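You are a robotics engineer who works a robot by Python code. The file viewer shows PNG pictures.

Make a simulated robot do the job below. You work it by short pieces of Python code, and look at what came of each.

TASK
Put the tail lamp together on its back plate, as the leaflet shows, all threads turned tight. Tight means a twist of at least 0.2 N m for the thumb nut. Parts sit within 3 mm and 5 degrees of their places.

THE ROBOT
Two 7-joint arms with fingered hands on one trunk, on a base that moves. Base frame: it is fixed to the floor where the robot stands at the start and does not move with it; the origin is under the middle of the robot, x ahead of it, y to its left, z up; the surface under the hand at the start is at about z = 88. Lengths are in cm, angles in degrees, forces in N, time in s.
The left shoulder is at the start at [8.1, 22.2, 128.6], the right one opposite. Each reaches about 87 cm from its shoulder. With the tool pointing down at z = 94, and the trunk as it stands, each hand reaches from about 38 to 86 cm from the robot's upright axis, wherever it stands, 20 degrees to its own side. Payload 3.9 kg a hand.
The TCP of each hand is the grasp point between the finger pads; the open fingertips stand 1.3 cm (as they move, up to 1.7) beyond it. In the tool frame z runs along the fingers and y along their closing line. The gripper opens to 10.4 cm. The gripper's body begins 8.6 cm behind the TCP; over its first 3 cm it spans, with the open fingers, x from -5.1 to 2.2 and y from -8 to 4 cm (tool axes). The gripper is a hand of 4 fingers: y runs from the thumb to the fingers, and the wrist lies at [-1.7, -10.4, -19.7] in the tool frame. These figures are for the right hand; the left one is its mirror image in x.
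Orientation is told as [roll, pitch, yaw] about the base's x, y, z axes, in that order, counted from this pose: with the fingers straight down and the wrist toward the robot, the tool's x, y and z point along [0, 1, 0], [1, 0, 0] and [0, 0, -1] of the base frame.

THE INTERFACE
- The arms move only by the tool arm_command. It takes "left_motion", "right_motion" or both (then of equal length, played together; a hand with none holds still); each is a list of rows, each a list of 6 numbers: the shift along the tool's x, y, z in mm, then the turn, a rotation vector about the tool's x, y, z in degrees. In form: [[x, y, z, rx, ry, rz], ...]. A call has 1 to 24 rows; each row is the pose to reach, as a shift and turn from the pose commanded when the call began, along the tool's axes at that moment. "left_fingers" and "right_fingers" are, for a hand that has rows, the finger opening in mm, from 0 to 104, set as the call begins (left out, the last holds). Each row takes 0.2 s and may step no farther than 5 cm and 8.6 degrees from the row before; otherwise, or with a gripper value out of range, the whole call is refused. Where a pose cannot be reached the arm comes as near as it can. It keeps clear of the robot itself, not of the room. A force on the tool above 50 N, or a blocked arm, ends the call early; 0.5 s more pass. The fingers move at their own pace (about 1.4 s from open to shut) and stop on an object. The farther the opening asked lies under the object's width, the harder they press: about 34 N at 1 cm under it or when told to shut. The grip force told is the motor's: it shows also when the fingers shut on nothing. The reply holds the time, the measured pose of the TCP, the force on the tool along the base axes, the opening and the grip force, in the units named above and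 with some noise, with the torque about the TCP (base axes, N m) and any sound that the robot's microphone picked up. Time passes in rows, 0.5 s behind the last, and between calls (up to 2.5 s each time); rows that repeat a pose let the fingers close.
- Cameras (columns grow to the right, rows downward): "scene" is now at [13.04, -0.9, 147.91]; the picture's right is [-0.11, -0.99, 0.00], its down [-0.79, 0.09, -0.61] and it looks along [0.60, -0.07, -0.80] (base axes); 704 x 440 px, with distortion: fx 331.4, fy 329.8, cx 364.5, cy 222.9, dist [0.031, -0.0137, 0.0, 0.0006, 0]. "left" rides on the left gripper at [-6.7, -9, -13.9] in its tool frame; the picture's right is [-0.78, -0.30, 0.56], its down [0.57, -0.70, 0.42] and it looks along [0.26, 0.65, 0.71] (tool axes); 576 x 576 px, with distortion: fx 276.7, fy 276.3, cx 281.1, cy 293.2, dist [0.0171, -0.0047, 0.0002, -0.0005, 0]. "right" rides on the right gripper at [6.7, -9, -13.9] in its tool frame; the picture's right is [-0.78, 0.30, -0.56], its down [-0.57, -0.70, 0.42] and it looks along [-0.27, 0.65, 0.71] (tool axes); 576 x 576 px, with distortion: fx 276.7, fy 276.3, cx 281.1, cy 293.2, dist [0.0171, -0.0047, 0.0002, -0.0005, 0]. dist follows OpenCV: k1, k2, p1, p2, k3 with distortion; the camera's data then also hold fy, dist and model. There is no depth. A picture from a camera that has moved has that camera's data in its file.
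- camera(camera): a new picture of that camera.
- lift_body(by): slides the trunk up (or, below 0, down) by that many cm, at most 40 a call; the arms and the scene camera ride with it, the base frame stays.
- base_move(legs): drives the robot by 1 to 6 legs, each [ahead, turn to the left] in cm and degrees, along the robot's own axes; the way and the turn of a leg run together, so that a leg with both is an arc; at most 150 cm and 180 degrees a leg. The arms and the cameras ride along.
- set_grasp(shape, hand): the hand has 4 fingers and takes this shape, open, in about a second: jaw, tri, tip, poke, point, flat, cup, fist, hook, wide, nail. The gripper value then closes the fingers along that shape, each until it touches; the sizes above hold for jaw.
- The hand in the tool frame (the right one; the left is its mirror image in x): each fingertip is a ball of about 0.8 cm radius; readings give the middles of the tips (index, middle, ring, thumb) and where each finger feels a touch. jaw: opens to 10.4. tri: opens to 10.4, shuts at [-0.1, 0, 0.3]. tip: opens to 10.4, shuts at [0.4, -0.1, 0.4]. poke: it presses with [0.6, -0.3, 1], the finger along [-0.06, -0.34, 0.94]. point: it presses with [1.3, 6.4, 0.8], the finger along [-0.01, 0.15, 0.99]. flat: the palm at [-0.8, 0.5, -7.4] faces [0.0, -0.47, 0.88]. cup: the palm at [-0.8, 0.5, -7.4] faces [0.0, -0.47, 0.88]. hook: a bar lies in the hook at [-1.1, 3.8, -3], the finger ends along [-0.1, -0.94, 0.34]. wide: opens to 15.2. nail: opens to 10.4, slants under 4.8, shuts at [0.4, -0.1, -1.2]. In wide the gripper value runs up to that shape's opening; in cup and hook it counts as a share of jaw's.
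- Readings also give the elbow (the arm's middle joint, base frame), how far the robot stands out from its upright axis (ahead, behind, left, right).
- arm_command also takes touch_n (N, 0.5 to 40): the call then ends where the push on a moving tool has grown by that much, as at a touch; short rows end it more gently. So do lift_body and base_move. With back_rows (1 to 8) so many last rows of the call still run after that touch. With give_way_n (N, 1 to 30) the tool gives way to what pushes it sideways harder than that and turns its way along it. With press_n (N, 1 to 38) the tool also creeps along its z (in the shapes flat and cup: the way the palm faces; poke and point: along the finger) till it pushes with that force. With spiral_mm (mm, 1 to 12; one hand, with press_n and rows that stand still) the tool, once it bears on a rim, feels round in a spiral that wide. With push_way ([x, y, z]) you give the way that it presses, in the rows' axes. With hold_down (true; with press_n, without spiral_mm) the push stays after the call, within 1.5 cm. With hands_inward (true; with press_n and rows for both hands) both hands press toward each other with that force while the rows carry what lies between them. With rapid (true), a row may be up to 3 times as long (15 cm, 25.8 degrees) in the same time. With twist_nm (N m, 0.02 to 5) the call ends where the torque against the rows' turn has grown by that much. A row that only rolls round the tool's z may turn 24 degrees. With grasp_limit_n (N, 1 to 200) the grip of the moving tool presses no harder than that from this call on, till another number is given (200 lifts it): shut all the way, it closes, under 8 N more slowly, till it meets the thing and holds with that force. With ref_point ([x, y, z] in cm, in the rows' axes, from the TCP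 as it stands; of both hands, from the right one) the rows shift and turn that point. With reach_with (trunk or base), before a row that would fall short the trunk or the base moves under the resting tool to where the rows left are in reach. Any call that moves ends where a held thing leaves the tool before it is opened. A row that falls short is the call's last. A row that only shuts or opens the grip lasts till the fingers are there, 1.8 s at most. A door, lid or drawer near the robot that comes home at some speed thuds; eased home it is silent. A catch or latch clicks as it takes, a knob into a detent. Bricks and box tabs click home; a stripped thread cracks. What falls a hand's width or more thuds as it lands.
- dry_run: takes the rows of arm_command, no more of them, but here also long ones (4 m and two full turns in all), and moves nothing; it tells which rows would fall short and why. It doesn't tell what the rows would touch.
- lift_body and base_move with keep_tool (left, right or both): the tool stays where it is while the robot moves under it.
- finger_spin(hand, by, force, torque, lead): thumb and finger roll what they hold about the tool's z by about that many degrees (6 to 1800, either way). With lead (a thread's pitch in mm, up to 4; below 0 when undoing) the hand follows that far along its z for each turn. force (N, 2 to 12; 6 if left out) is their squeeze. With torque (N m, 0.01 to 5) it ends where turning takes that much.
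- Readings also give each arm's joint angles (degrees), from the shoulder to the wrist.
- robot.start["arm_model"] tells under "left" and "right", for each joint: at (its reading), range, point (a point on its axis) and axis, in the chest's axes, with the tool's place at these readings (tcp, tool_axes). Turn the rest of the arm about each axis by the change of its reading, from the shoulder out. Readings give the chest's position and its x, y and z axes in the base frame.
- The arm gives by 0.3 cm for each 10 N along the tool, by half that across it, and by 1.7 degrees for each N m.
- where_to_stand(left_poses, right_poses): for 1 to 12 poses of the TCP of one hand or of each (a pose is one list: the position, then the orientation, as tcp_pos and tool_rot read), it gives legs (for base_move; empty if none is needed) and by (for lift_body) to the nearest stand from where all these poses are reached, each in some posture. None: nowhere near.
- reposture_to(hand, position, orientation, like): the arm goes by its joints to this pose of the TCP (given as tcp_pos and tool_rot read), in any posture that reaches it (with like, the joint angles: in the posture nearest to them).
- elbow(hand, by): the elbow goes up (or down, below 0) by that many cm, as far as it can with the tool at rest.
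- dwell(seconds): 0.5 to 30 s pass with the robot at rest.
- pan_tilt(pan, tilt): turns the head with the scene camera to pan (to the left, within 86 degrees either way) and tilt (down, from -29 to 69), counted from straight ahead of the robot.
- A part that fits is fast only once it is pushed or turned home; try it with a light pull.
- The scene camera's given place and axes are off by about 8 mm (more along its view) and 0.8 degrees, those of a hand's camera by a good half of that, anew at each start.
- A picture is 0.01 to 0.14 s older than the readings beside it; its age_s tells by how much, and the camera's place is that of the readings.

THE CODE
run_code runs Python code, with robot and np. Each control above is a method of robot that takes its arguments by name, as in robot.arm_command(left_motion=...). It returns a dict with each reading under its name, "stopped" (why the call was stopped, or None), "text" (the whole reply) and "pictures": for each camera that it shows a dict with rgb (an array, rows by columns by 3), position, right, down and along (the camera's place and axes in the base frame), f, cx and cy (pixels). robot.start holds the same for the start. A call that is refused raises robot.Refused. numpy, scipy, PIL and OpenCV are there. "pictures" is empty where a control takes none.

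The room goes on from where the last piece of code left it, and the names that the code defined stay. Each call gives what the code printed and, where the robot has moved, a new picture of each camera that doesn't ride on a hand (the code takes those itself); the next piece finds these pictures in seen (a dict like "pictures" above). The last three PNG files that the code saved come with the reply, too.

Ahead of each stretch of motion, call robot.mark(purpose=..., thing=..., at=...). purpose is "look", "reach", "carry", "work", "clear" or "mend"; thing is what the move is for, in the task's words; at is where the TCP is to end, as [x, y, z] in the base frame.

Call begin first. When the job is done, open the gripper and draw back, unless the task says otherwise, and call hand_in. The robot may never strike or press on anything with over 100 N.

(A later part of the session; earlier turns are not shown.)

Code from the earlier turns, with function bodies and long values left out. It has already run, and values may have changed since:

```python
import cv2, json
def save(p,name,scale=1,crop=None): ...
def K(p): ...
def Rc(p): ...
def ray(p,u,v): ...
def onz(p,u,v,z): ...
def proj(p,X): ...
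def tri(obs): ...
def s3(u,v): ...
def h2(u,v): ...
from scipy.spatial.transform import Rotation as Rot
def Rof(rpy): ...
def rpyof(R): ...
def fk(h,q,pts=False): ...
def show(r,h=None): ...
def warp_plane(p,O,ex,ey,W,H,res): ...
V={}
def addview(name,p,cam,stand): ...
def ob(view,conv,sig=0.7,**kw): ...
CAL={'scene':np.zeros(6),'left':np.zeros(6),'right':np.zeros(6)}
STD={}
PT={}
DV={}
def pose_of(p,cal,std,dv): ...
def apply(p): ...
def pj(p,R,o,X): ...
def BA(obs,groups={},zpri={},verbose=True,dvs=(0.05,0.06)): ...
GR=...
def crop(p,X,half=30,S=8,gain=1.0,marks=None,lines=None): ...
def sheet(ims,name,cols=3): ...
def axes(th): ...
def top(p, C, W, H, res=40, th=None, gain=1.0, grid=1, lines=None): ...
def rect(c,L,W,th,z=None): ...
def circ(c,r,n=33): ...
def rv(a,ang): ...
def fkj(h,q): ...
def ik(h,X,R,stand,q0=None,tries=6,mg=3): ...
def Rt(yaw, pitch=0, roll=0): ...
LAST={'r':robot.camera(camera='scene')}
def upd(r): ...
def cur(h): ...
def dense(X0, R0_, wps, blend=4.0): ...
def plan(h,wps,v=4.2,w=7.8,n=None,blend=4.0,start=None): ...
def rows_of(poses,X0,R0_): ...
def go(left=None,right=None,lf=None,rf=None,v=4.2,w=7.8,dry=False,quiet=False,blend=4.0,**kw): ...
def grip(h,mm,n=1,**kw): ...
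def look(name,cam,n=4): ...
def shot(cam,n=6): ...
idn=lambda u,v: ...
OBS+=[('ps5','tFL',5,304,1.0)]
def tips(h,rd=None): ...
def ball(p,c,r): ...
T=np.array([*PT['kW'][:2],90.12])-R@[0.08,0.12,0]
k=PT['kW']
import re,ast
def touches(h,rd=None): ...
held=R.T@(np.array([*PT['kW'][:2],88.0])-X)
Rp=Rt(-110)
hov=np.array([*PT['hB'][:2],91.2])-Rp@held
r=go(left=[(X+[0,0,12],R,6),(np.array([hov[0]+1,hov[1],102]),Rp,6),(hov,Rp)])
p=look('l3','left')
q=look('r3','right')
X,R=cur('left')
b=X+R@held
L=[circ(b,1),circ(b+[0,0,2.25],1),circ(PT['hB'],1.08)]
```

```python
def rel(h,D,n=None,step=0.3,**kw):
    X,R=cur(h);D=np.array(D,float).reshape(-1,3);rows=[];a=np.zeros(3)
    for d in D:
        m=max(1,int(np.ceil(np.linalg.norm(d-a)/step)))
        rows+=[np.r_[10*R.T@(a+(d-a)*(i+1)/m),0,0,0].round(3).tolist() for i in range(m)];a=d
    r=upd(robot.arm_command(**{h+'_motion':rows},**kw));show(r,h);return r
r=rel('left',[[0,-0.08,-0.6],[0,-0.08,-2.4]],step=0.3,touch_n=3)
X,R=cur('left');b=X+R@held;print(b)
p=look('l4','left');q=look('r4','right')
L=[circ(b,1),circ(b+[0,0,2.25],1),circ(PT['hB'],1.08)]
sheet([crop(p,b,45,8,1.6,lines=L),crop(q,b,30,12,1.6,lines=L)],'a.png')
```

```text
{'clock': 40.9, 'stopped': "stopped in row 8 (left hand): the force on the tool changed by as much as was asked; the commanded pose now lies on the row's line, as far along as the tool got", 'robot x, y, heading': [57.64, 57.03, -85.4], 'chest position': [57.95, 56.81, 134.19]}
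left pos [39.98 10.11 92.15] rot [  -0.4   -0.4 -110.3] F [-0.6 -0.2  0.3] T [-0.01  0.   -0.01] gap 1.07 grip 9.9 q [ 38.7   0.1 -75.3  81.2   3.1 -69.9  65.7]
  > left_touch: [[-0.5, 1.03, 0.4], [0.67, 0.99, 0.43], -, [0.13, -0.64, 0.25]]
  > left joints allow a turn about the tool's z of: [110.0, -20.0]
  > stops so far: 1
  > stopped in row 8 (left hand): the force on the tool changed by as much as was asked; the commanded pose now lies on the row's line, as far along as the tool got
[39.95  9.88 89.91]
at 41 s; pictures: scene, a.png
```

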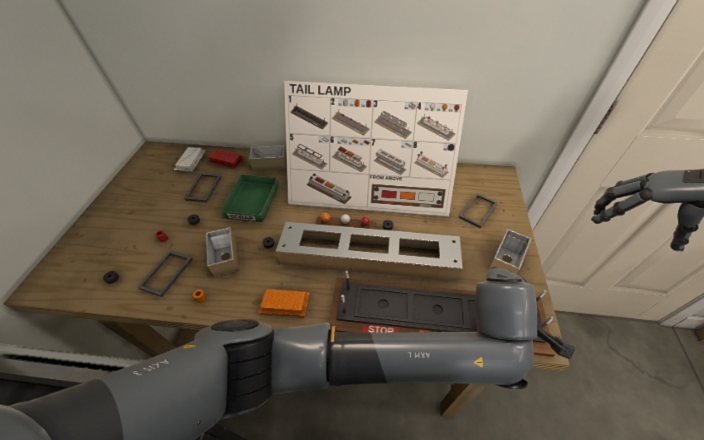

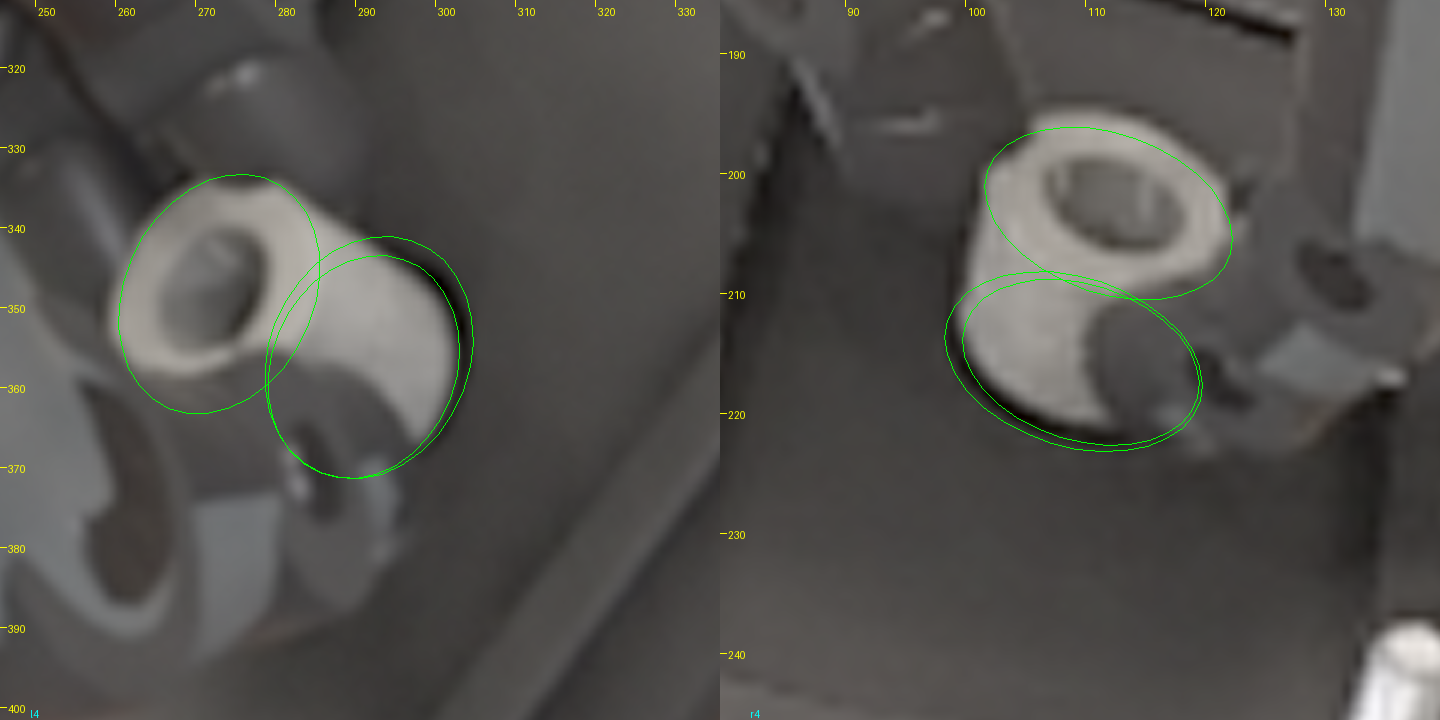

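```python
robot.mark(purpose='work',thing='white socket',at=[39.8,10.1,91.6])
X,R=cur('left')
rows=[np.r_[10*R.T@np.array([-0.2*min(1,(i+1)/4),0.02,0]),0,0,0].round(3).tolist() for i in range(10)]
r=upd(robot.arm_command(left_motion=rows,press_n=3));show(r,'left')
X,R=cur('left');b=X+R@held;print(b,r['left_fingertips'])
p=look('l4','left');q=look('r4','right')
L=[circ(b,1),circ(b+[0,0,2.25],1),circ(PT['hB'],1.08)]
sheet([crop(p,b,45,8,1.6,lines=L),crop(q,b,30,12,1.6,lines=L)],'a.png')
```

```text
{'clock': 43.0, 'stopped': None, 'robot x, y, heading': [57.64, 57.03, -85.4], 'chest position': [58.1, 56.88, 134.33]}
left pos [39.85 10.04 92.02] rot [  -0.4   -0.4 -110.2] F [0.6 0.6 3.3] T [-0.04 -0.04  0.05] gap 1.14 grip 9.6 q [ 38.8  -0.2 -75.4  80.7   3.  -69.7  65.7]
  > left_mean force: [0.57, -0.38, 2.7]
  > left_touch: [[-0.5, 0.93, 0.35], [0.66, 1.05, 0.72], -, [0.1, -0.87, 0.31]]
  > right_mean force: [-0.06, -0.05, 0.17]
  > left joints allow a turn about the tool's z of: [110.0, -20.0]
  > stops so far: 1
[39.82  9.81 89.78] [[-0.84, 1.33, 0.3], [1.13, 1.35, 0.32], [2.96, -0.35, -6.35], [-0.05, -1.47, 0.31]]
at 43 s; pictures: scene, a.png
```

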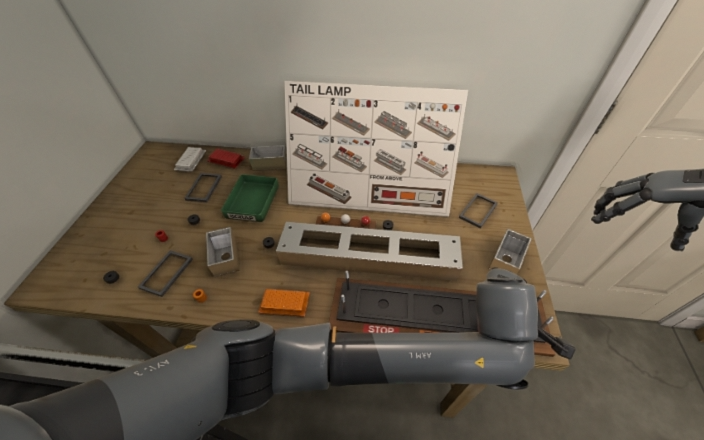

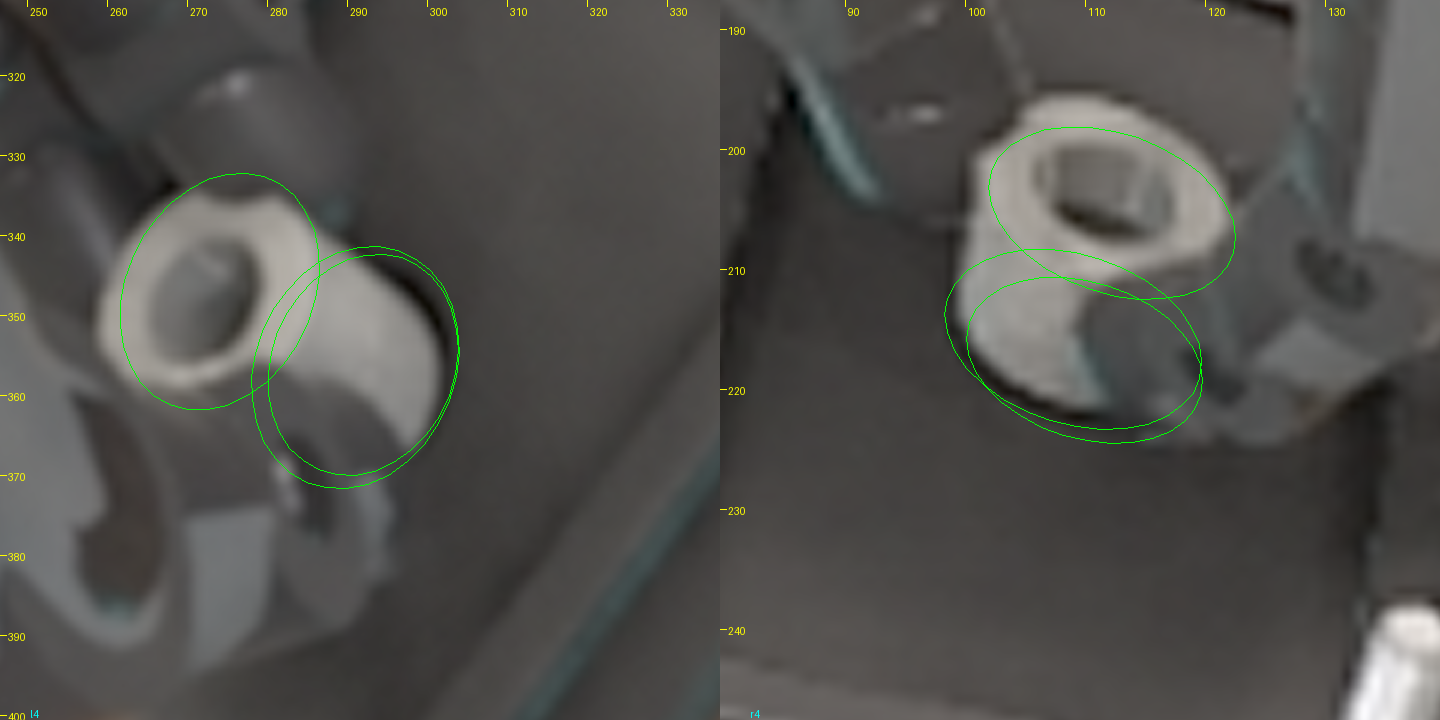

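```python
c=np.array([*PT['hB'][:2],89.98])
sheet([top(V[v],c,4,4,170,th=0,grid=.5,gain=1.8,lines=[circ(c,1.08)]) for v in ('l3','r3','l4','r4')],'a.png',2)
```

```text
at 43 s; pictures: a.png
```

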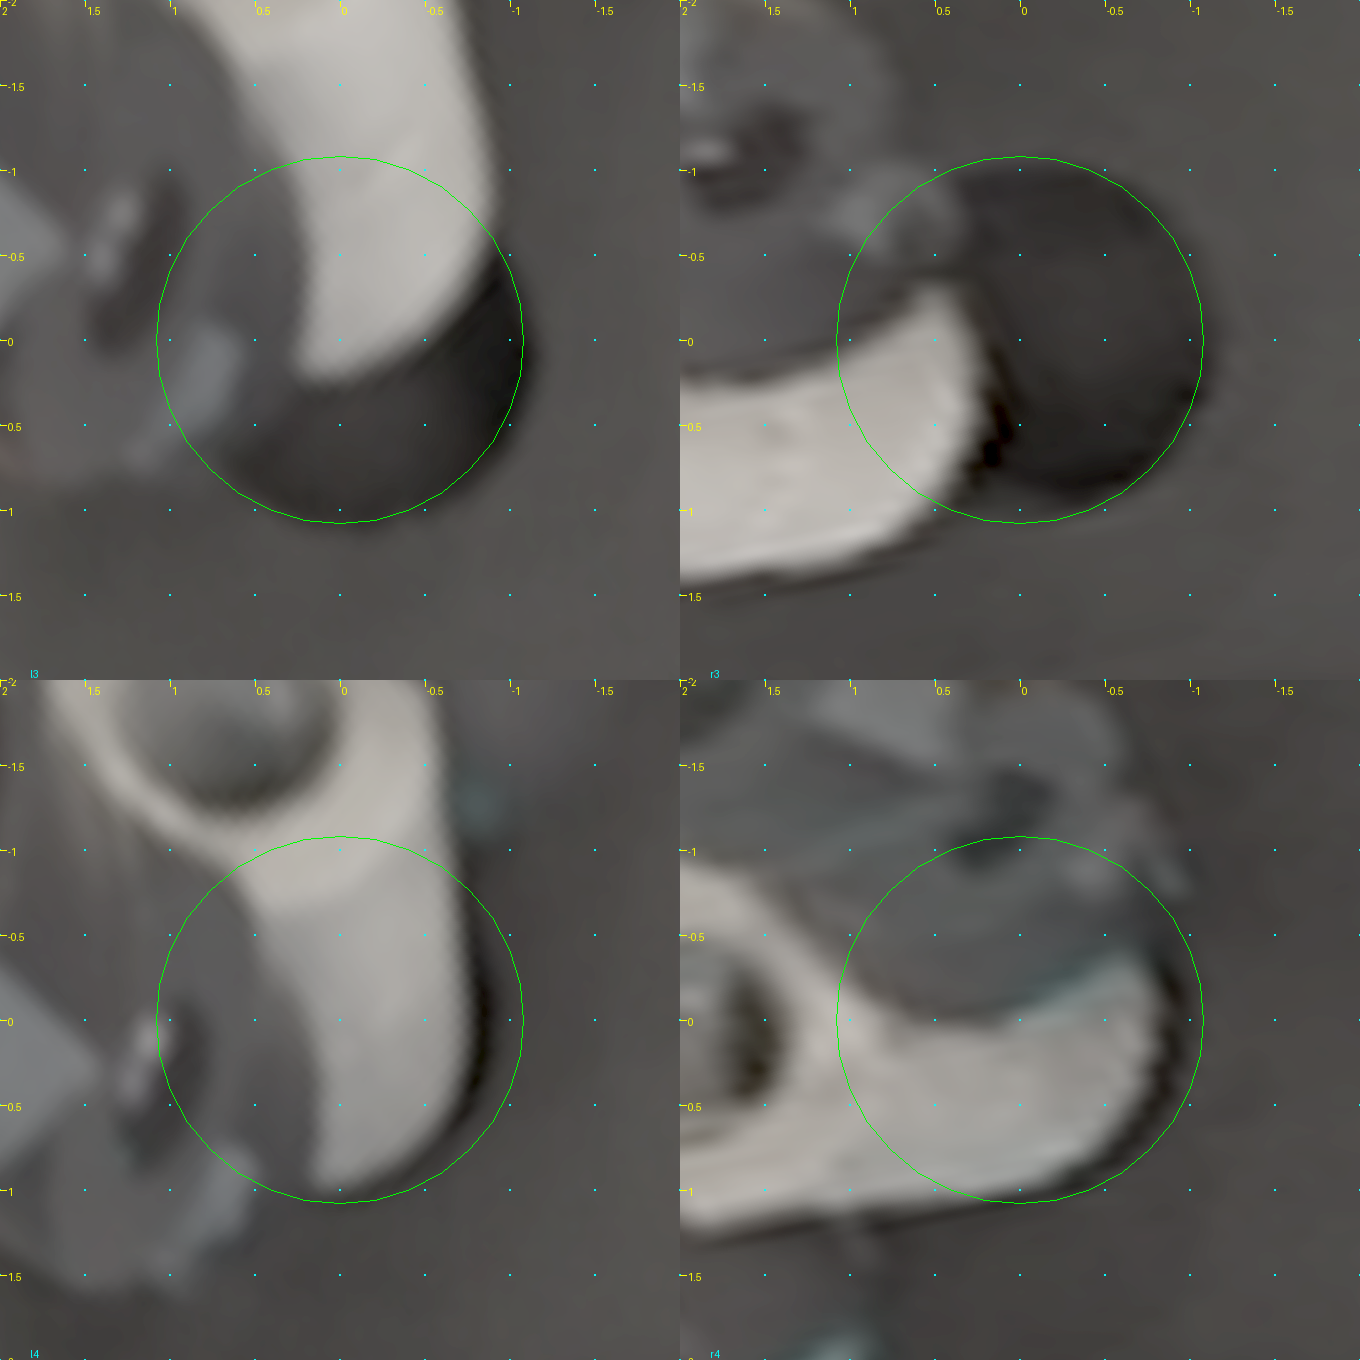

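```python
def gray(p): return cv2.cvtColor(np.asarray(p['rgb'],np.float32),cv2.COLOR_RGB2GRAY)
def shift(a,b,box):
    x0,y0,x1,y1=box;A=gray(a)[y0:y1,x0:x1];B=gray(b)[y0:y1,x0:x1];M=np.eye(2,3,dtype=np.float32)
    cc,M=cv2.findTransformECC(A,B,M,cv2.MOTION_TRANSLATION,(3,100,1e-6),None,3);return M[:,2],round(cc,3)
for v in ('r1','r3','r4'):
    print(v,V[v]['o0'],np.degrees(Rot.from_matrix(V[v]['R0']@V['r1']['R0'].T).as_rotvec()),V[v]['rd']['right_tcp_pos'],V[v]['rd']['chest position'],V[v]['rd']['right_joint angles'])
    for box,X in (((290,120,400,210),[62,-22,100]),((10,255,70,305),PT['brdRF'])):
        print('   img',shift(V['r1'],V[v],box),'pred',pj(V[v],V[v]['R0'],V[v]['o0'],np.array(X))-pj(V['r1'],V['r1']['R0'],V['r1']['o0'],np.array(X)))
s=look('s4','scene');print(s['o0'],V['s1']['o0'],shift(V['s1'],s,(290,85,460,210)))
```

```text
r1 [ 14.79   7.92 120.97] [0. 0. 0.] [20.12, -1.96, 107.09] [58.08, 56.81, 134.26] [21.8, 42.3, 14.0, 86.7, 71.8, -99.2, -56.4]
   img (array([0., 0.], dtype=float32), 1.0) pred [0. 0.]
   img (array([ 0., -0.], dtype=float32), 1.0) pred [0. 0.]
r3 [ 14.77   7.96 120.95] [ 0.01  0.05 -0.11] [19.87, -2.04, 107.23] [57.92, 56.81, 134.2] [21.7, 42.3, 14.1, 86.9, 71.7, -99.2, -56.3]
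   img (array([-0.05, -0.85], dtype=float32), 0.999) pred [-0.01 -0.73]
   img (array([ 0.48, -0.5 ], dtype=float32), 0.983) pred [ 0.39 -0.43]
r4 [ 14.94   8.01 120.97] [-0.08 -0.01 -0.07] [19.91, -2.02, 107.25] [58.1, 56.88, 134.33] [21.7, 42.3, 14.1, 86.9, 71.7, -99.2, -56.3]
   img (array([-0.01, -0.63], dtype=float32), 0.998) pred [-0.08  0.63]
   img (array([ 0.34, -0.05], dtype=float32), 0.987) pred [-0.34  1.6 ]
[ 59.95  43.6  154.27] [ 59.96  43.58 154.3 ] (array([ 0.03, -0.09], dtype=float32), 0.999)
at 43 s; pictures: none, as the robot has not moved
```

```python
def lin(p):
    if 'lin' not in p: p['lin']=(np.asarray(p['rgb'],np.float32)/255)**1.0*255
    return p['lin']
def seg(a,b,step=0.25,trim=0.15):
    a=np.array(a,float);b=np.array(b,float);return ('seg',a,b,step,trim)
def pts_seg(a,b,n,t0=0.04):
    t=np.linspace(t0,1-t0,n)[:,None];a=np.array(a,float);b=np.array(b,float);return a+(b-a)*t,np.tile((b-a)/np.linalg.norm(b-a),(n,1))
def pts_rect(c,L,W,th,n=(14,8),sides=(0,1,2,3)):
    # counter-clockwise seen from above; sides: 0:+u end,1:+w side,2:-u end,3:-w side
    U,Wv=axes(th);c=np.array(c,float);Q=[c+a*U*L/2+b*Wv*W/2 for a,b in [(1,-1),(1,1),(-1,1),(-1,-1),(1,-1)]]
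    o=[pts_seg(Q[i],Q[i+1],n[(i+1)%2],0.12 if i%2==0 else 0.06) for i in sides];return np.vstack([x[0] for x in o]),np.vstack([x[1] for x in o])
def pts_circ(c,r,n=24,a0=0,a1=360):
    a=np.radians(np.linspace(a0,a1,n,endpoint=(a1-a0<360)));return np.array(c,float)+r*np.stack([np.cos(a),np.sin(a),0*a],1),np.stack([-np.sin(a),np.cos(a),0*a],1)
def find_edges(p,R,o,P,T,pol,rng):
    # pol: +1 brighter inside (left of the way, seen from above), -1 darker inside, 0 any colour step, or an RGB vector
    uv=pj(p,R,o,P);t=pj(p,R,o,P+0.01*T)-uv;t/=np.linalg.norm(t,axis=1,keepdims=True);n=np.stack([t[:,1],-t[:,0]],1)
    s=np.arange(-rng-1,rng+1.01,.25);prof=0
    for k in (-1,0,1):
        G=(uv[:,None]+k*t[:,None]+s[None,:,None]*n[:,None]).astype(np.float32);prof=prof+cv2.remap(lin(p),G[...,0],G[...,1],cv2.INTER_CUBIC,borderMode=cv2.BORDER_REPLICATE)/3
    g=prof[:,4:]-prof[:,:-4];s=s[2:-2]
    sc=np.linalg.norm(g,axis=2)/1.73 if np.isscalar(pol) and pol==0 else (pol*g.mean(2) if np.isscalar(pol) else g@np.array(pol,float))
    i=np.clip(sc[:,1:-1].argmax(1)+1,1,len(s)-2);r_=np.arange(len(P));a,b,c=sc[r_,i-1],sc[r_,i],sc[r_,i+1]
    ok=(b>=a)&(b>=c);d=np.where(ok,0.5*(a-c)/np.minimum(a-2*b+c,-1e-6),0);off=s[i]+.25*np.clip(d,-1,1)
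    H_,W_=p['rgb'].shape[:2];ok&=(uv[:,0]>4)&(uv[:,0]<W_-5)&(uv[:,1]>4)&(uv[:,1]<H_-5)&(((P-o)@R)[:,2]>3)
    if 'mask' in p: ok&=~p['mask'][np.clip(uv[:,1].astype(int),0,H_-1),np.clip(uv[:,0].astype(int),0,W_-1)]
    return uv+off[:,None]*n,n,np.where(ok,b,0)
def vpose(p,dv): return pose_of(p,CAL[p['cam']],STD.get(p['stand'],np.zeros(3)),dv)
def efit(views,model,par,pri,free_views=(),rngs=(4,3,2,1.5,1.5),dvs=(0.1,0.08),verbose=True,sig=0.35):
    # model(par,view)->list of (P,T,pol,minstrength)
    keys=list(pri);x=np.array([par[k] for k in keys]+[q for v in free_views for q in DV.get(v,np.zeros(6))],float)
    m0=np.array([par[k] for k in keys]+[0]*6*len(free_views),float);sp=np.array([pri[k] for k in keys]+([dvs[0]]*3+[dvs[1]]*3)*len(free_views))
    def un(x):
        q=dict(par);q.update(zip(keys,x));return q
    def ps_(x,v): return vpose(V[v],x[len(keys)+6*list(free_views).index(v):][:6] if v in free_views else DV.get(v,np.zeros(6)))
    for rng in rngs:
        E={}
        for v in views:
            R,o=ps_(x,v);e=[]
            for P,T,pol,ms in model(un(x),v):
                q,n,s=find_edges(V[v],R,o,P,T,pol,rng);e.append((q,n,s>ms))
            E[v]=[np.concatenate([a[i] for a in e]) for i in range(3)]
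        def res(x,vs=views):
            out=[]
            for v in vs:
                R,o=ps_(x,v);P=np.vstack([m[0] for m in model(un(x),v)]);q,n,ok=E[v]
                out.append(((pj(V[v],R,o,P)-q)*n).sum(1)[ok])
            return out
        for it in range(4):
            rl=res(x);r0=np.concatenate(rl);J=np.zeros((len(r0),len(x)));st_=np.r_[0,np.cumsum([len(a) for a in rl])]
            for k in range(len(x)):
                d=x.copy();d[k]+=1e-4
                if k<len(keys): J[:,k]=(np.concatenate(res(d))-r0)/1e-4
                else:
                    v=free_views[(k-len(keys))//6];j=list(views).index(v);J[st_[j]:st_[j+1],k]=(res(d,[v])[0]-rl[j])/1e-4
            c=max(0.4,rng/3);w=1/(1+(r0/c)**2)**2/sig**2/2
            Hh=J.T@(w[:,None]*J)+np.diag(1/sp**2);x=x-np.linalg.solve(Hh,J.T@(w*r0)+(x-m0)/sp**2)
    sd=np.sqrt(np.diag(np.linalg.inv(Hh)));rl=res(x)
    for j,v in enumerate(free_views): DV[v]=x[len(keys)+6*j:][:6];apply(V[v])
    out=un(x)
    for v in views: V[v]['edges']=E[v]
    if verbose:
        print({k:'%.3f+-%.3f'%(out[k],sd[i]) for i,k in enumerate(keys)})
        for v,a in zip(views,rl): print('  ',v,'n',len(a),'in',int((np.abs(a)<.6).sum()),'med %.2f'%(np.median(np.abs(a)) if len(a) else 0),'dv',DV.get(v))
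    return out
def handmask(h):
    m=np.zeros((576,576),np.uint8)
    cv2.fillPoly(m,[np.array([(0,305),(100,258),(190,226),(260,250),(296,300),(310,380),(300,402),(215,436),(145,382),(50,500),(0,576)])],1)
    return (m if h=='left' else m[:,::-1]).astype(bool)
HM={h:handmask(h) for h in ('left','right')}
for p in V.values():
    if p['cam']!='scene': p['mask']=HM[p['cam']]
PL=dict(x=50.8,y=10.63,z=89.98,th=3.65,pitch=11,rs=1.09,zl=-0.95,lw=5.25,lu=0,lL=7,lW=1.6,bL=43,bf=6.25,bb=-5.2)
def PF(u,w,z=0,q=None):
    q=q or PL;U,Wv=axes(q['th']);return np.array([q['x'],q['y'],q['z']+z])+u*U+w*Wv
SEATS=[-1,0,1]
def plate_model(q,v):
    M=[]
    for k in (-1,0,1):
        M.append((*pts_rect(PF(k*q['pitch']+q['lu'],q['lw'],q['zl'],q),q['lL'],q['lW'],q['th'],(16,5)),{-1:1,0:(.7,.3,0),1:(.9,-.6,0)}[k],7))
        if k in V[v].get('seats',SEATS): M.append((*pts_circ(PF(k*q['pitch'],0,0,q),q['rs']),-1,2.5))
    return M
for v in ('l3','l4','r3','r4'): V[v]['seats']=[0,1]
vs=['pr3','pr5','r1','l3','l4','r3','r4','ps5','ps','pl','ps1','s1']
PL=efit(vs,plate_model,PL,dict(x=.3,y=.3,z=.1,th=.3,pitch=.02,rs=.1,zl=.2,lw=.2,lu=.1,lL=.2,lW=.2),free_views=vs)
def overlay(v,model,q,X,half=80,S=6,gain=1.3):
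    return crop(V[v],X,half,S,gain,marks=np.vstack([m[0] for m in model(q,v)]))
sheet([overlay('l3',plate_model,PL,(290,460),120,6),overlay('r1',plate_model,PL,(100,170),120,6)],'a.png')
```

```text
{'x': '50.793+-0.039', 'y': '10.640+-0.035', 'z': '89.966+-0.048', 'th': '3.710+-0.029', 'pitch': '11.003+-0.011', 'rs': '1.071+-0.003', 'zl': '-0.743+-0.013', 'lw': '5.207+-0.008', 'lu': '0.017+-0.008', 'lL': '7.032+-0.010', 'lW': '1.636+-0.004'}
   pr3 n 198 in 180 med 0.14 dv [-0.01 -0.06 -0.02  0.01  0.01  0.03]
   pr5 n 169 in 166 med 0.13 dv [ 0.    0.01 -0.04 -0.02 -0.   -0.01]
   r1 n 198 in 186 med 0.14 dv [ 0.05 -0.04 -0.03  0.08 -0.03 -0.05]
   l3 n 92 in 91 med 0.08 dv [-0.1   0.02 -0.01  0.   -0.02  0.04]
   l4 n 88 in 87 med 0.09 dv [ 0.09 -0.09  0.01  0.01 -0.01 -0.02]
   r3 n 78 in 70 med 0.15 dv [ 0.01 -0.04 -0.    0.03 -0.02 -0.01]
   r4 n 72 in 55 med 0.17 dv [ 0.01  0.08 -0.07  0.01 -0.01 -0.01]
   ps5 n 198 in 164 med 0.17 dv [-0.04  0.02  0.04 -0.01 -0.03  0.05]
   ps n 198 in 196 med 0.13 dv [ 0.01 -0.02  0.06 -0.01  0.02  0.01]
   pl n 140 in 111 med 0.24 dv [ 0.08  0.    0.02 -0.    0.02 -0.01]
   ps1 n 198 in 183 med 0.15 dv [-0.05  0.01  0.    0.   -0.01  0.02]
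   s1 n 198 in 169 med 0.18 dv [-0.05  0.01  0.03 -0.01 -0.02  0.07]
at 43 s; pictures: none, as the robot has not moved
```

View /workdir/runs/start0/a.png

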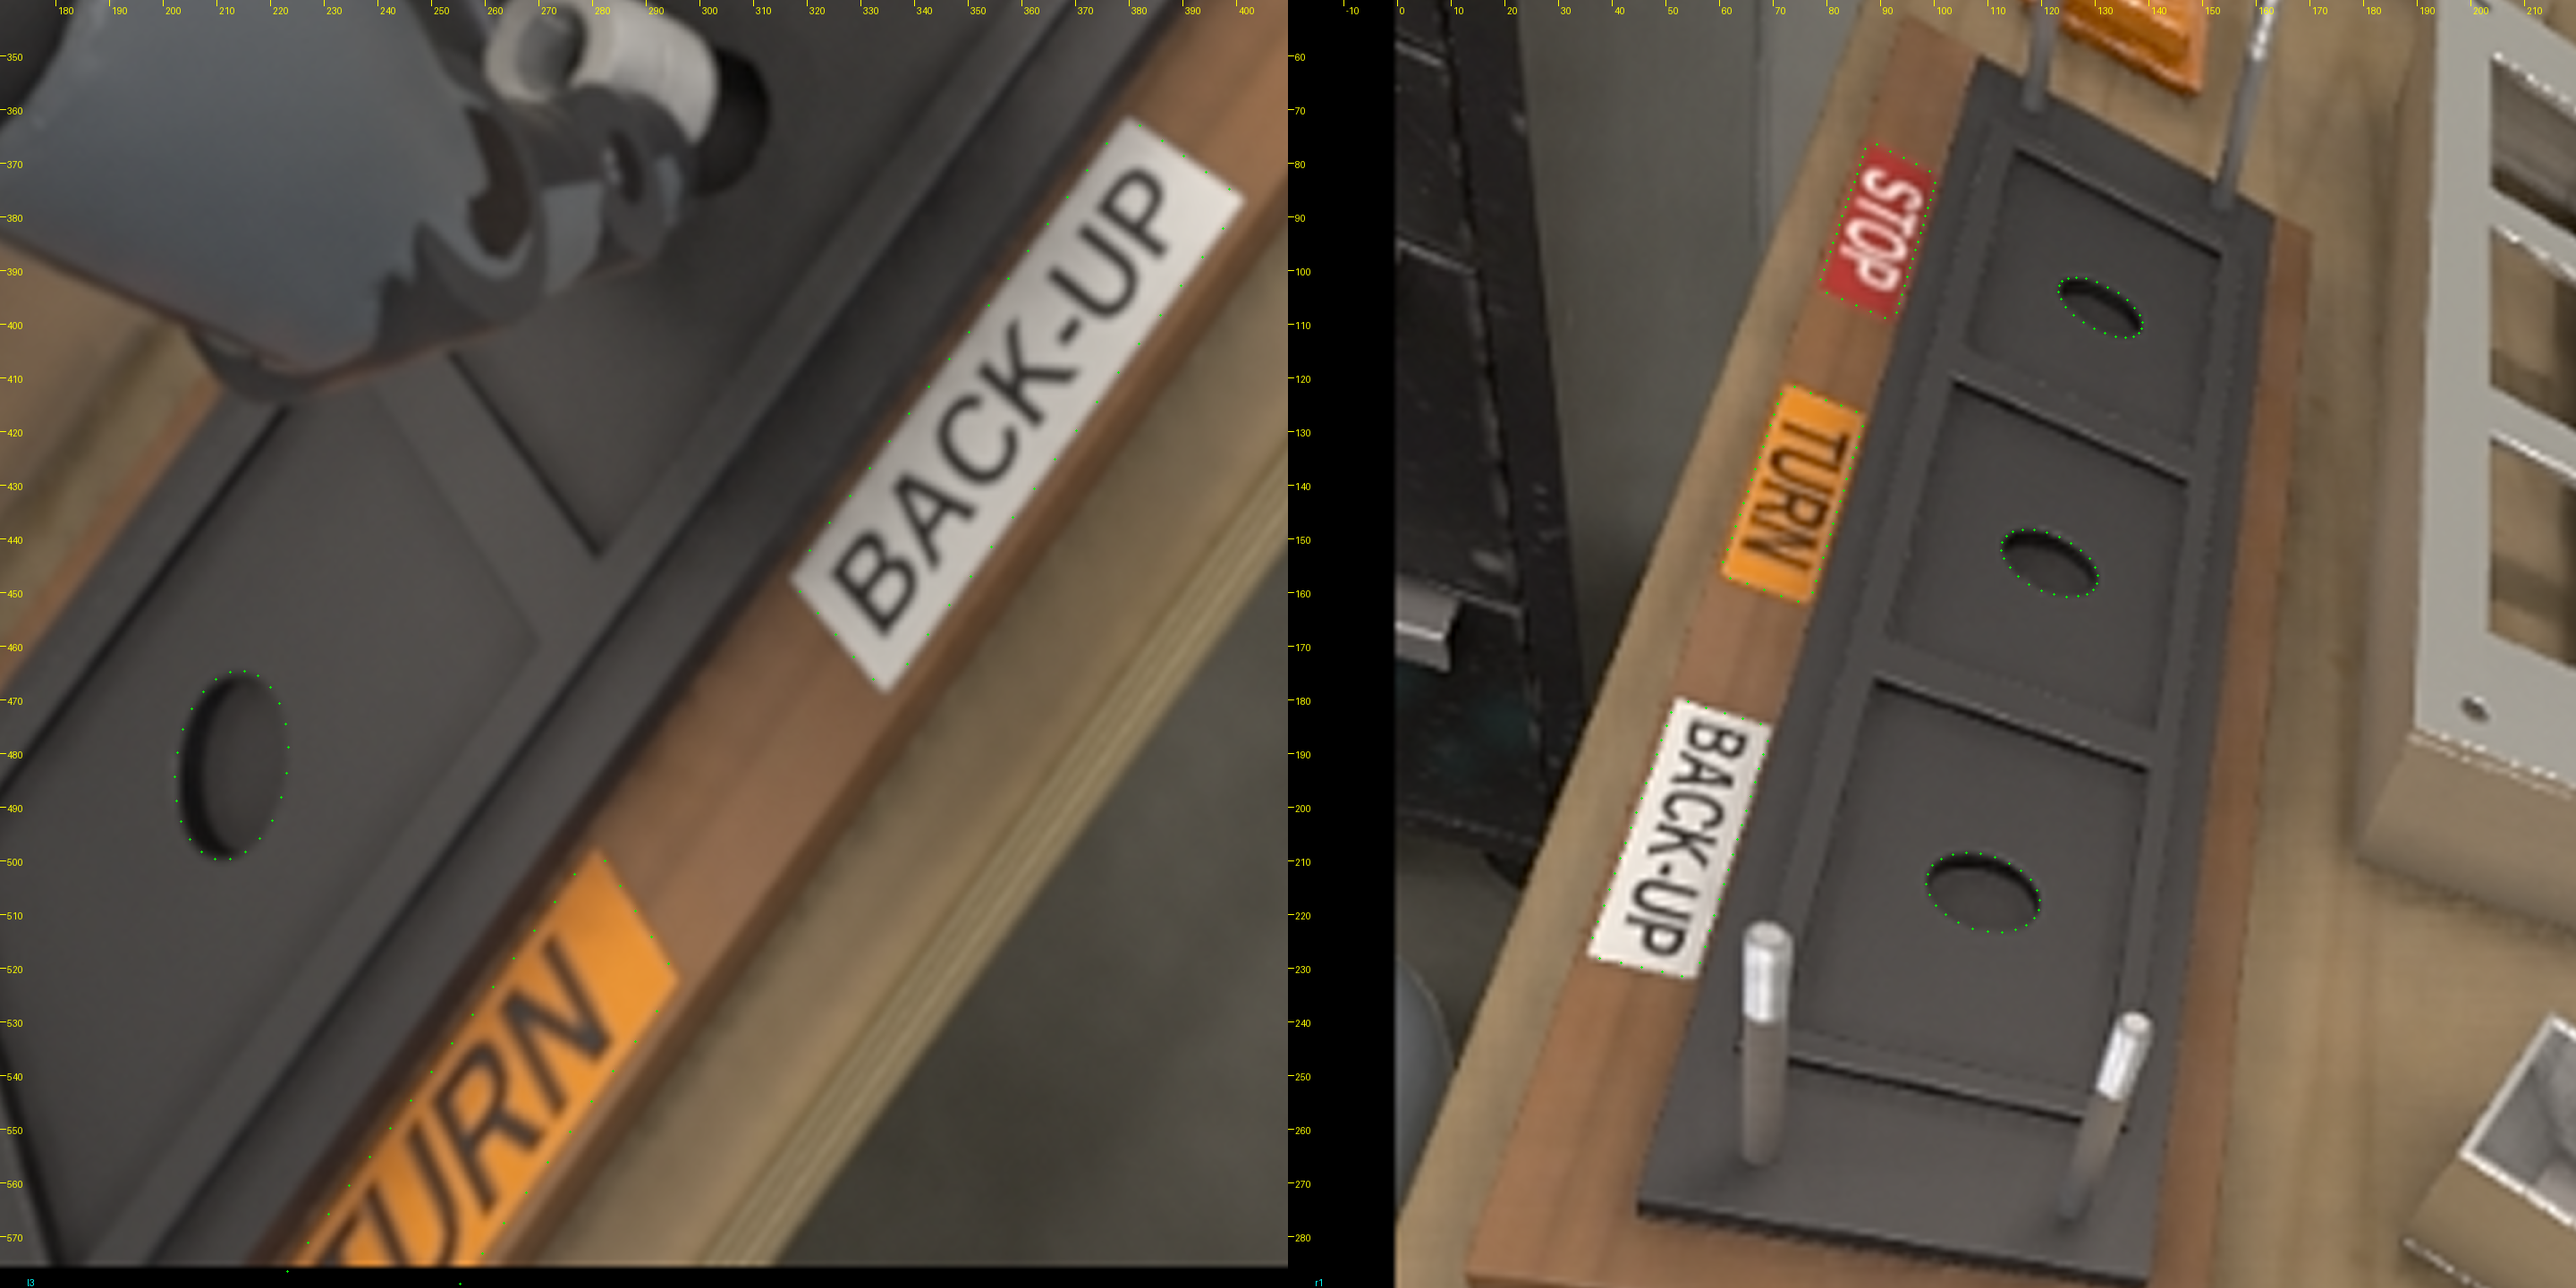

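```python
def cyl_pts(p,cb,ct,r,ri=None,bottom=True,sides=True,toparc=True):
    cb=np.array(cb,float);ct=np.array(ct,float);d=p['o0']-cb;az=np.degrees(np.arctan2(d[1],d[0]));M={}
    M['top']=pts_circ(ct,r,14,az+100,az+260)
    M['bot']=pts_circ(cb,r,14,az-80,az+80)
    if ri: M['in']=pts_circ(ct,ri,24)
    a=np.radians(az+88);e=r*np.array([np.cos(a),np.sin(a),0]);M['s1']=pts_seg(cb+e,ct+e,8,.12)
    a=np.radians(az-88);e=r*np.array([np.cos(a),np.sin(a),0]);M['s2']=pts_seg(ct+e,cb+e,8,.12)
    return M
SPOL={'W':1,'O':(.8,.2,-.2),'R':(1,-.5,-.3)}
def sock_model(q,v):
    cb=np.array([q['x'],q['y'],q['z']]);ct=cb+[q['tx'],q['ty'],q['h']];M=cyl_pts(V[v],cb,ct,q['r'],q['ri']);pol=SPOL[q['col']]
    neg=-1 if np.isscalar(pol) else tuple(-np.array(pol))
    return [(*M[k],pol,8) for k in ('top','bot','s1','s2')]+[(*M['in'],neg,6)]
def nomask(*vs):
    class C_:
        def __enter__(s): s.m={v:V[v].pop('mask',None) for v in vs}
        def __exit__(s,*a):
            for v,m in s.m.items():
                if m is not None: V[v]['mask']=m
    return C_()
print('seat',PF(-11,0))
with nomask('l1','l2','l3','r3','l4','r4'):
    SK=efit(['l1'],sock_model,dict(x=PT['kW'][0],y=PT['kW'][1],z=88,tx=0,ty=0,h=2.25,r=1,ri=.55,col='W'),dict(x=.2,y=.2,h=.2,r=.1,ri=.1))
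    q3=efit(['l3','r3'],sock_model,{**SK,'x':39.85,'y':10,'z':91.3},dict(x=.2,y=.2,z=.2,tx=.1,ty=.1),rngs=(2.5,2,1.5,1.5))
    q4=efit(['l4','r4'],sock_model,{**SK,'x':39.95,'y':9.93,'z':90},dict(x=.2,y=.2,z=.2,tx=.1,ty=.1),rngs=(2.5,2,1.5,1.5))
sheet([overlay(v,sock_model,q,[q['x'],q['y'],q['z']+1],30,10) for v,q in (('l3',q3),('r3',q3),('l4',q4),('r4',q4))],'a.png',2)
```

```text
seat [39.82  9.93 89.97]
{'x': '91.127+-0.026', 'y': '13.591+-0.045', 'h': '2.137+-0.094', 'r': '1.010+-0.011', 'ri': '0.554+-0.009'}
   l1 n 59 in 56 med 0.05 dv [-0.   -0.    0.02  0.01  0.   -0.  ]
{'x': '39.813+-0.013', 'y': '10.091+-0.015', 'z': '91.668+-0.014', 'tx': '0.036+-0.016', 'ty': '-0.035+-0.018'}
   l3 n 54 in 47 med 0.18 dv [-0.1   0.02 -0.01  0.   -0.02  0.04]
   r3 n 58 in 51 med 0.14 dv [ 0.01 -0.04 -0.    0.03 -0.02 -0.01]
{'x': '39.936+-0.016', 'y': '9.951+-0.019', 'z': '90.053+-0.017', 'tx': '-0.128+-0.020', 'ty': '-0.032+-0.022'}
   l4 n 54 in 47 med 0.28 dv [ 0.09 -0.09  0.01  0.01 -0.01 -0.02]
   r4 n 59 in 49 med 0.26 dv [ 0.01  0.08 -0.07  0.01 -0.01 -0.01]
at 43 s; pictures: a.png
```

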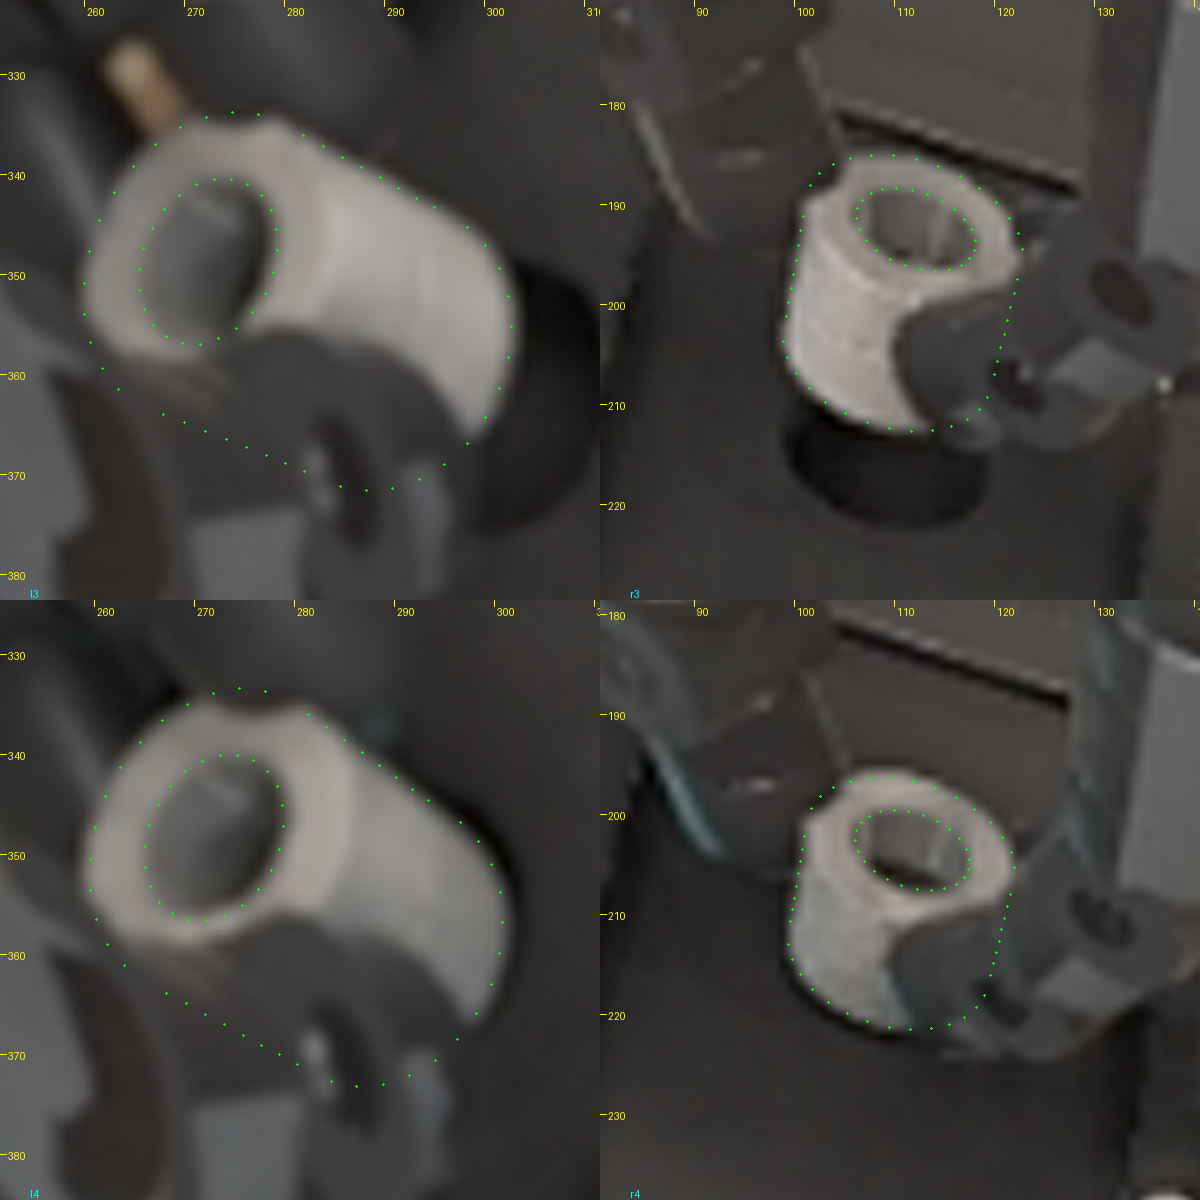

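```python
robot.mark(purpose='mend',thing='white socket',at=[39.8,10.1,91.6])
def locate(*vs,seats=None,verbose=True):
    for v in vs:
        if seats is not None: V[v]['seats']=seats
    efit(list(vs),plate_model,PL,{},free_views=list(vs),verbose=verbose)
r=rel('left',[[-0.04,0,0.3]],step=0.15)
look('l5','left');look('r5','right');locate('l5','r5',seats=[0,1])
with nomask('l5','r5'):
    q5=efit(['l5','r5'],sock_model,{**SK,'x':39.85,'y':9.93,'z':90.3},dict(x=.2,y=.2,z=.2,tx=.1,ty=.1,h=.1),rngs=(2.5,2,1.5,1.5))
sheet([overlay(v,sock_model,q,[q['x'],q['y'],q['z']+1],30,10) for v,q in (('l5',q5),('r5',q5))],'a.png',2)
```

```text
{'clock': 43.9, 'stopped': None, 'robot x, y, heading': [57.64, 57.03, -85.4], 'chest position': [58.07, 56.84, 134.32]}
left pos [39.63 10.12 92.12] rot [  -0.4   -0.3 -110.2] F [-1.1 -0.2  0.7] T [0.   0.02 0.01] gap 1.14 grip 10.2 q [ 38.8  -0.3 -75.3  80.8   3.1 -69.9  65.7]
  > left_touch: [[-0.49, 0.94, 0.39], [0.71, 0.98, 0.44], -, [0.16, -0.82, 0.26]]
  > left joints allow a turn about the tool's z of: [110.0, -20.0]
  > stops so far: 1
{}
   l5 n 88 in 87 med 0.07 dv [ 0.02 -0.12  0.05  0.02 -0.02 -0.01]
   r5 n 74 in 57 med 0.20 dv [ 0.02  0.09 -0.07  0.03 -0.02 -0.02]
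{'x': '39.754+-0.017', 'y': '9.986+-0.019', 'z': '90.113+-0.035', 'tx': '-0.044+-0.022', 'ty': '-0.014+-0.024', 'h': '2.174+-0.039'}
   l5 n 52 in 46 med 0.18 dv [ 0.02 -0.12  0.05  0.02 -0.02 -0.01]
   r5 n 60 in 53 med 0.15 dv [ 0.02  0.09 -0.07  0.03 -0.02 -0.02]
at 44 s; pictures: scene, a.png
```

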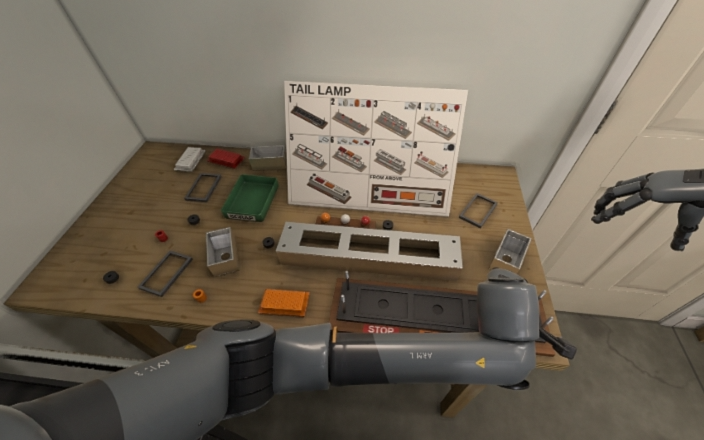

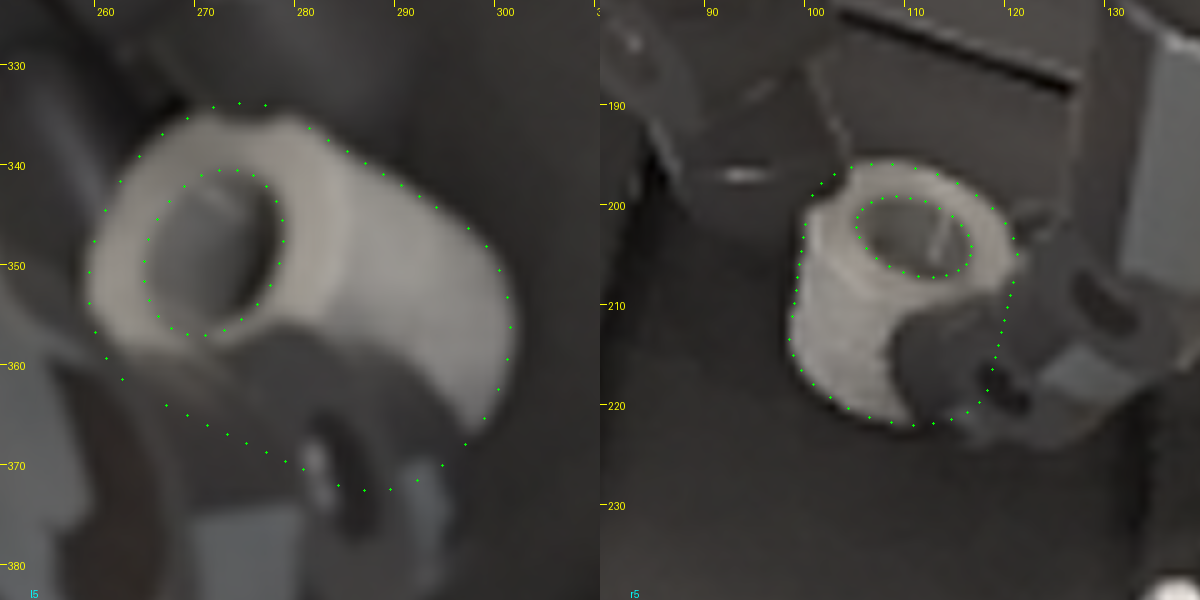

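```python
r=rel('left',[[0,-0.05,-0.15],[0,-0.05,-1.1]],step=0.2,touch_n=3)
look('l6','left');look('r6','right');locate('l6','r6',seats=[0,1])
z=r['left_tcp_pos'][2]-2.0
with nomask('l6','r6'):
    q6=efit(['l6','r6'],lambda q,v:[m for i,m in enumerate(sock_model(q,v)) if i!=1],{**SK,'x':39.82,'y':9.93,'z':z},dict(x=.2,y=.2,z=.2,tx=.05,ty=.05),rngs=(3,2,1.5,1.5))
sheet([overlay(v,sock_model,q,[q['x'],q['y'],q['z']+1],30,10) for v,q in (('l6',q6),('r6',q6))],'a.png',2)
```

```text
{'clock': 45.7, 'stopped': "stopped in row 6 (left hand): the force on the tool changed by as much as was asked; the commanded pose now lies on the row's line, as far along as the tool got", 'robot x, y, heading': [57.64, 57.03, -85.4], 'chest position': [58.1, 56.89, 134.32]}
left pos [39.89 10.05 91.44] rot [  -0.4   -0.4 -110.1] F [0.2 0.2 1.2] T [-0.01  0.03  0.  ] gap 1.23 grip 10.2 q [ 38.5  -0.4 -75.5  79.8   2.7 -68.8  65.8]
  > left_touch: [[-0.54, 0.94, 0.31], [0.6, 0.91, 0.43], -, [0.02, -0.87, 0.34]]
  > left joints allow a turn about the tool's z of: [110.0, -20.0]
  > heard: snap
  > stops so far: 1
  > stopped in row 6 (left hand): the force on the tool changed by as much as was asked; the commanded pose now lies on the row's line, as far along as the tool got
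{}
   l6 n 88 in 85 med 0.08 dv [-0.    0.   -0.06 -0.   -0.02  0.  ]
   r6 n 57 in 49 med 0.13 dv [-0.01  0.06 -0.04 -0.01 -0.02 -0.03]
{'x': '39.811+-0.020', 'y': '9.924+-0.025', 'z': '89.576+-0.016', 'tx': '0.004+-0.024', 'ty': '0.012+-0.029'}
   l6 n 44 in 40 med 0.15 dv [-0.    0.   -0.06 -0.   -0.02  0.  ]
   r6 n 48 in 43 med 0.12 dv [-0.01  0.06 -0.04 -0.01 -0.02 -0.03]
at 46 s; pictures: scene, a.png
```

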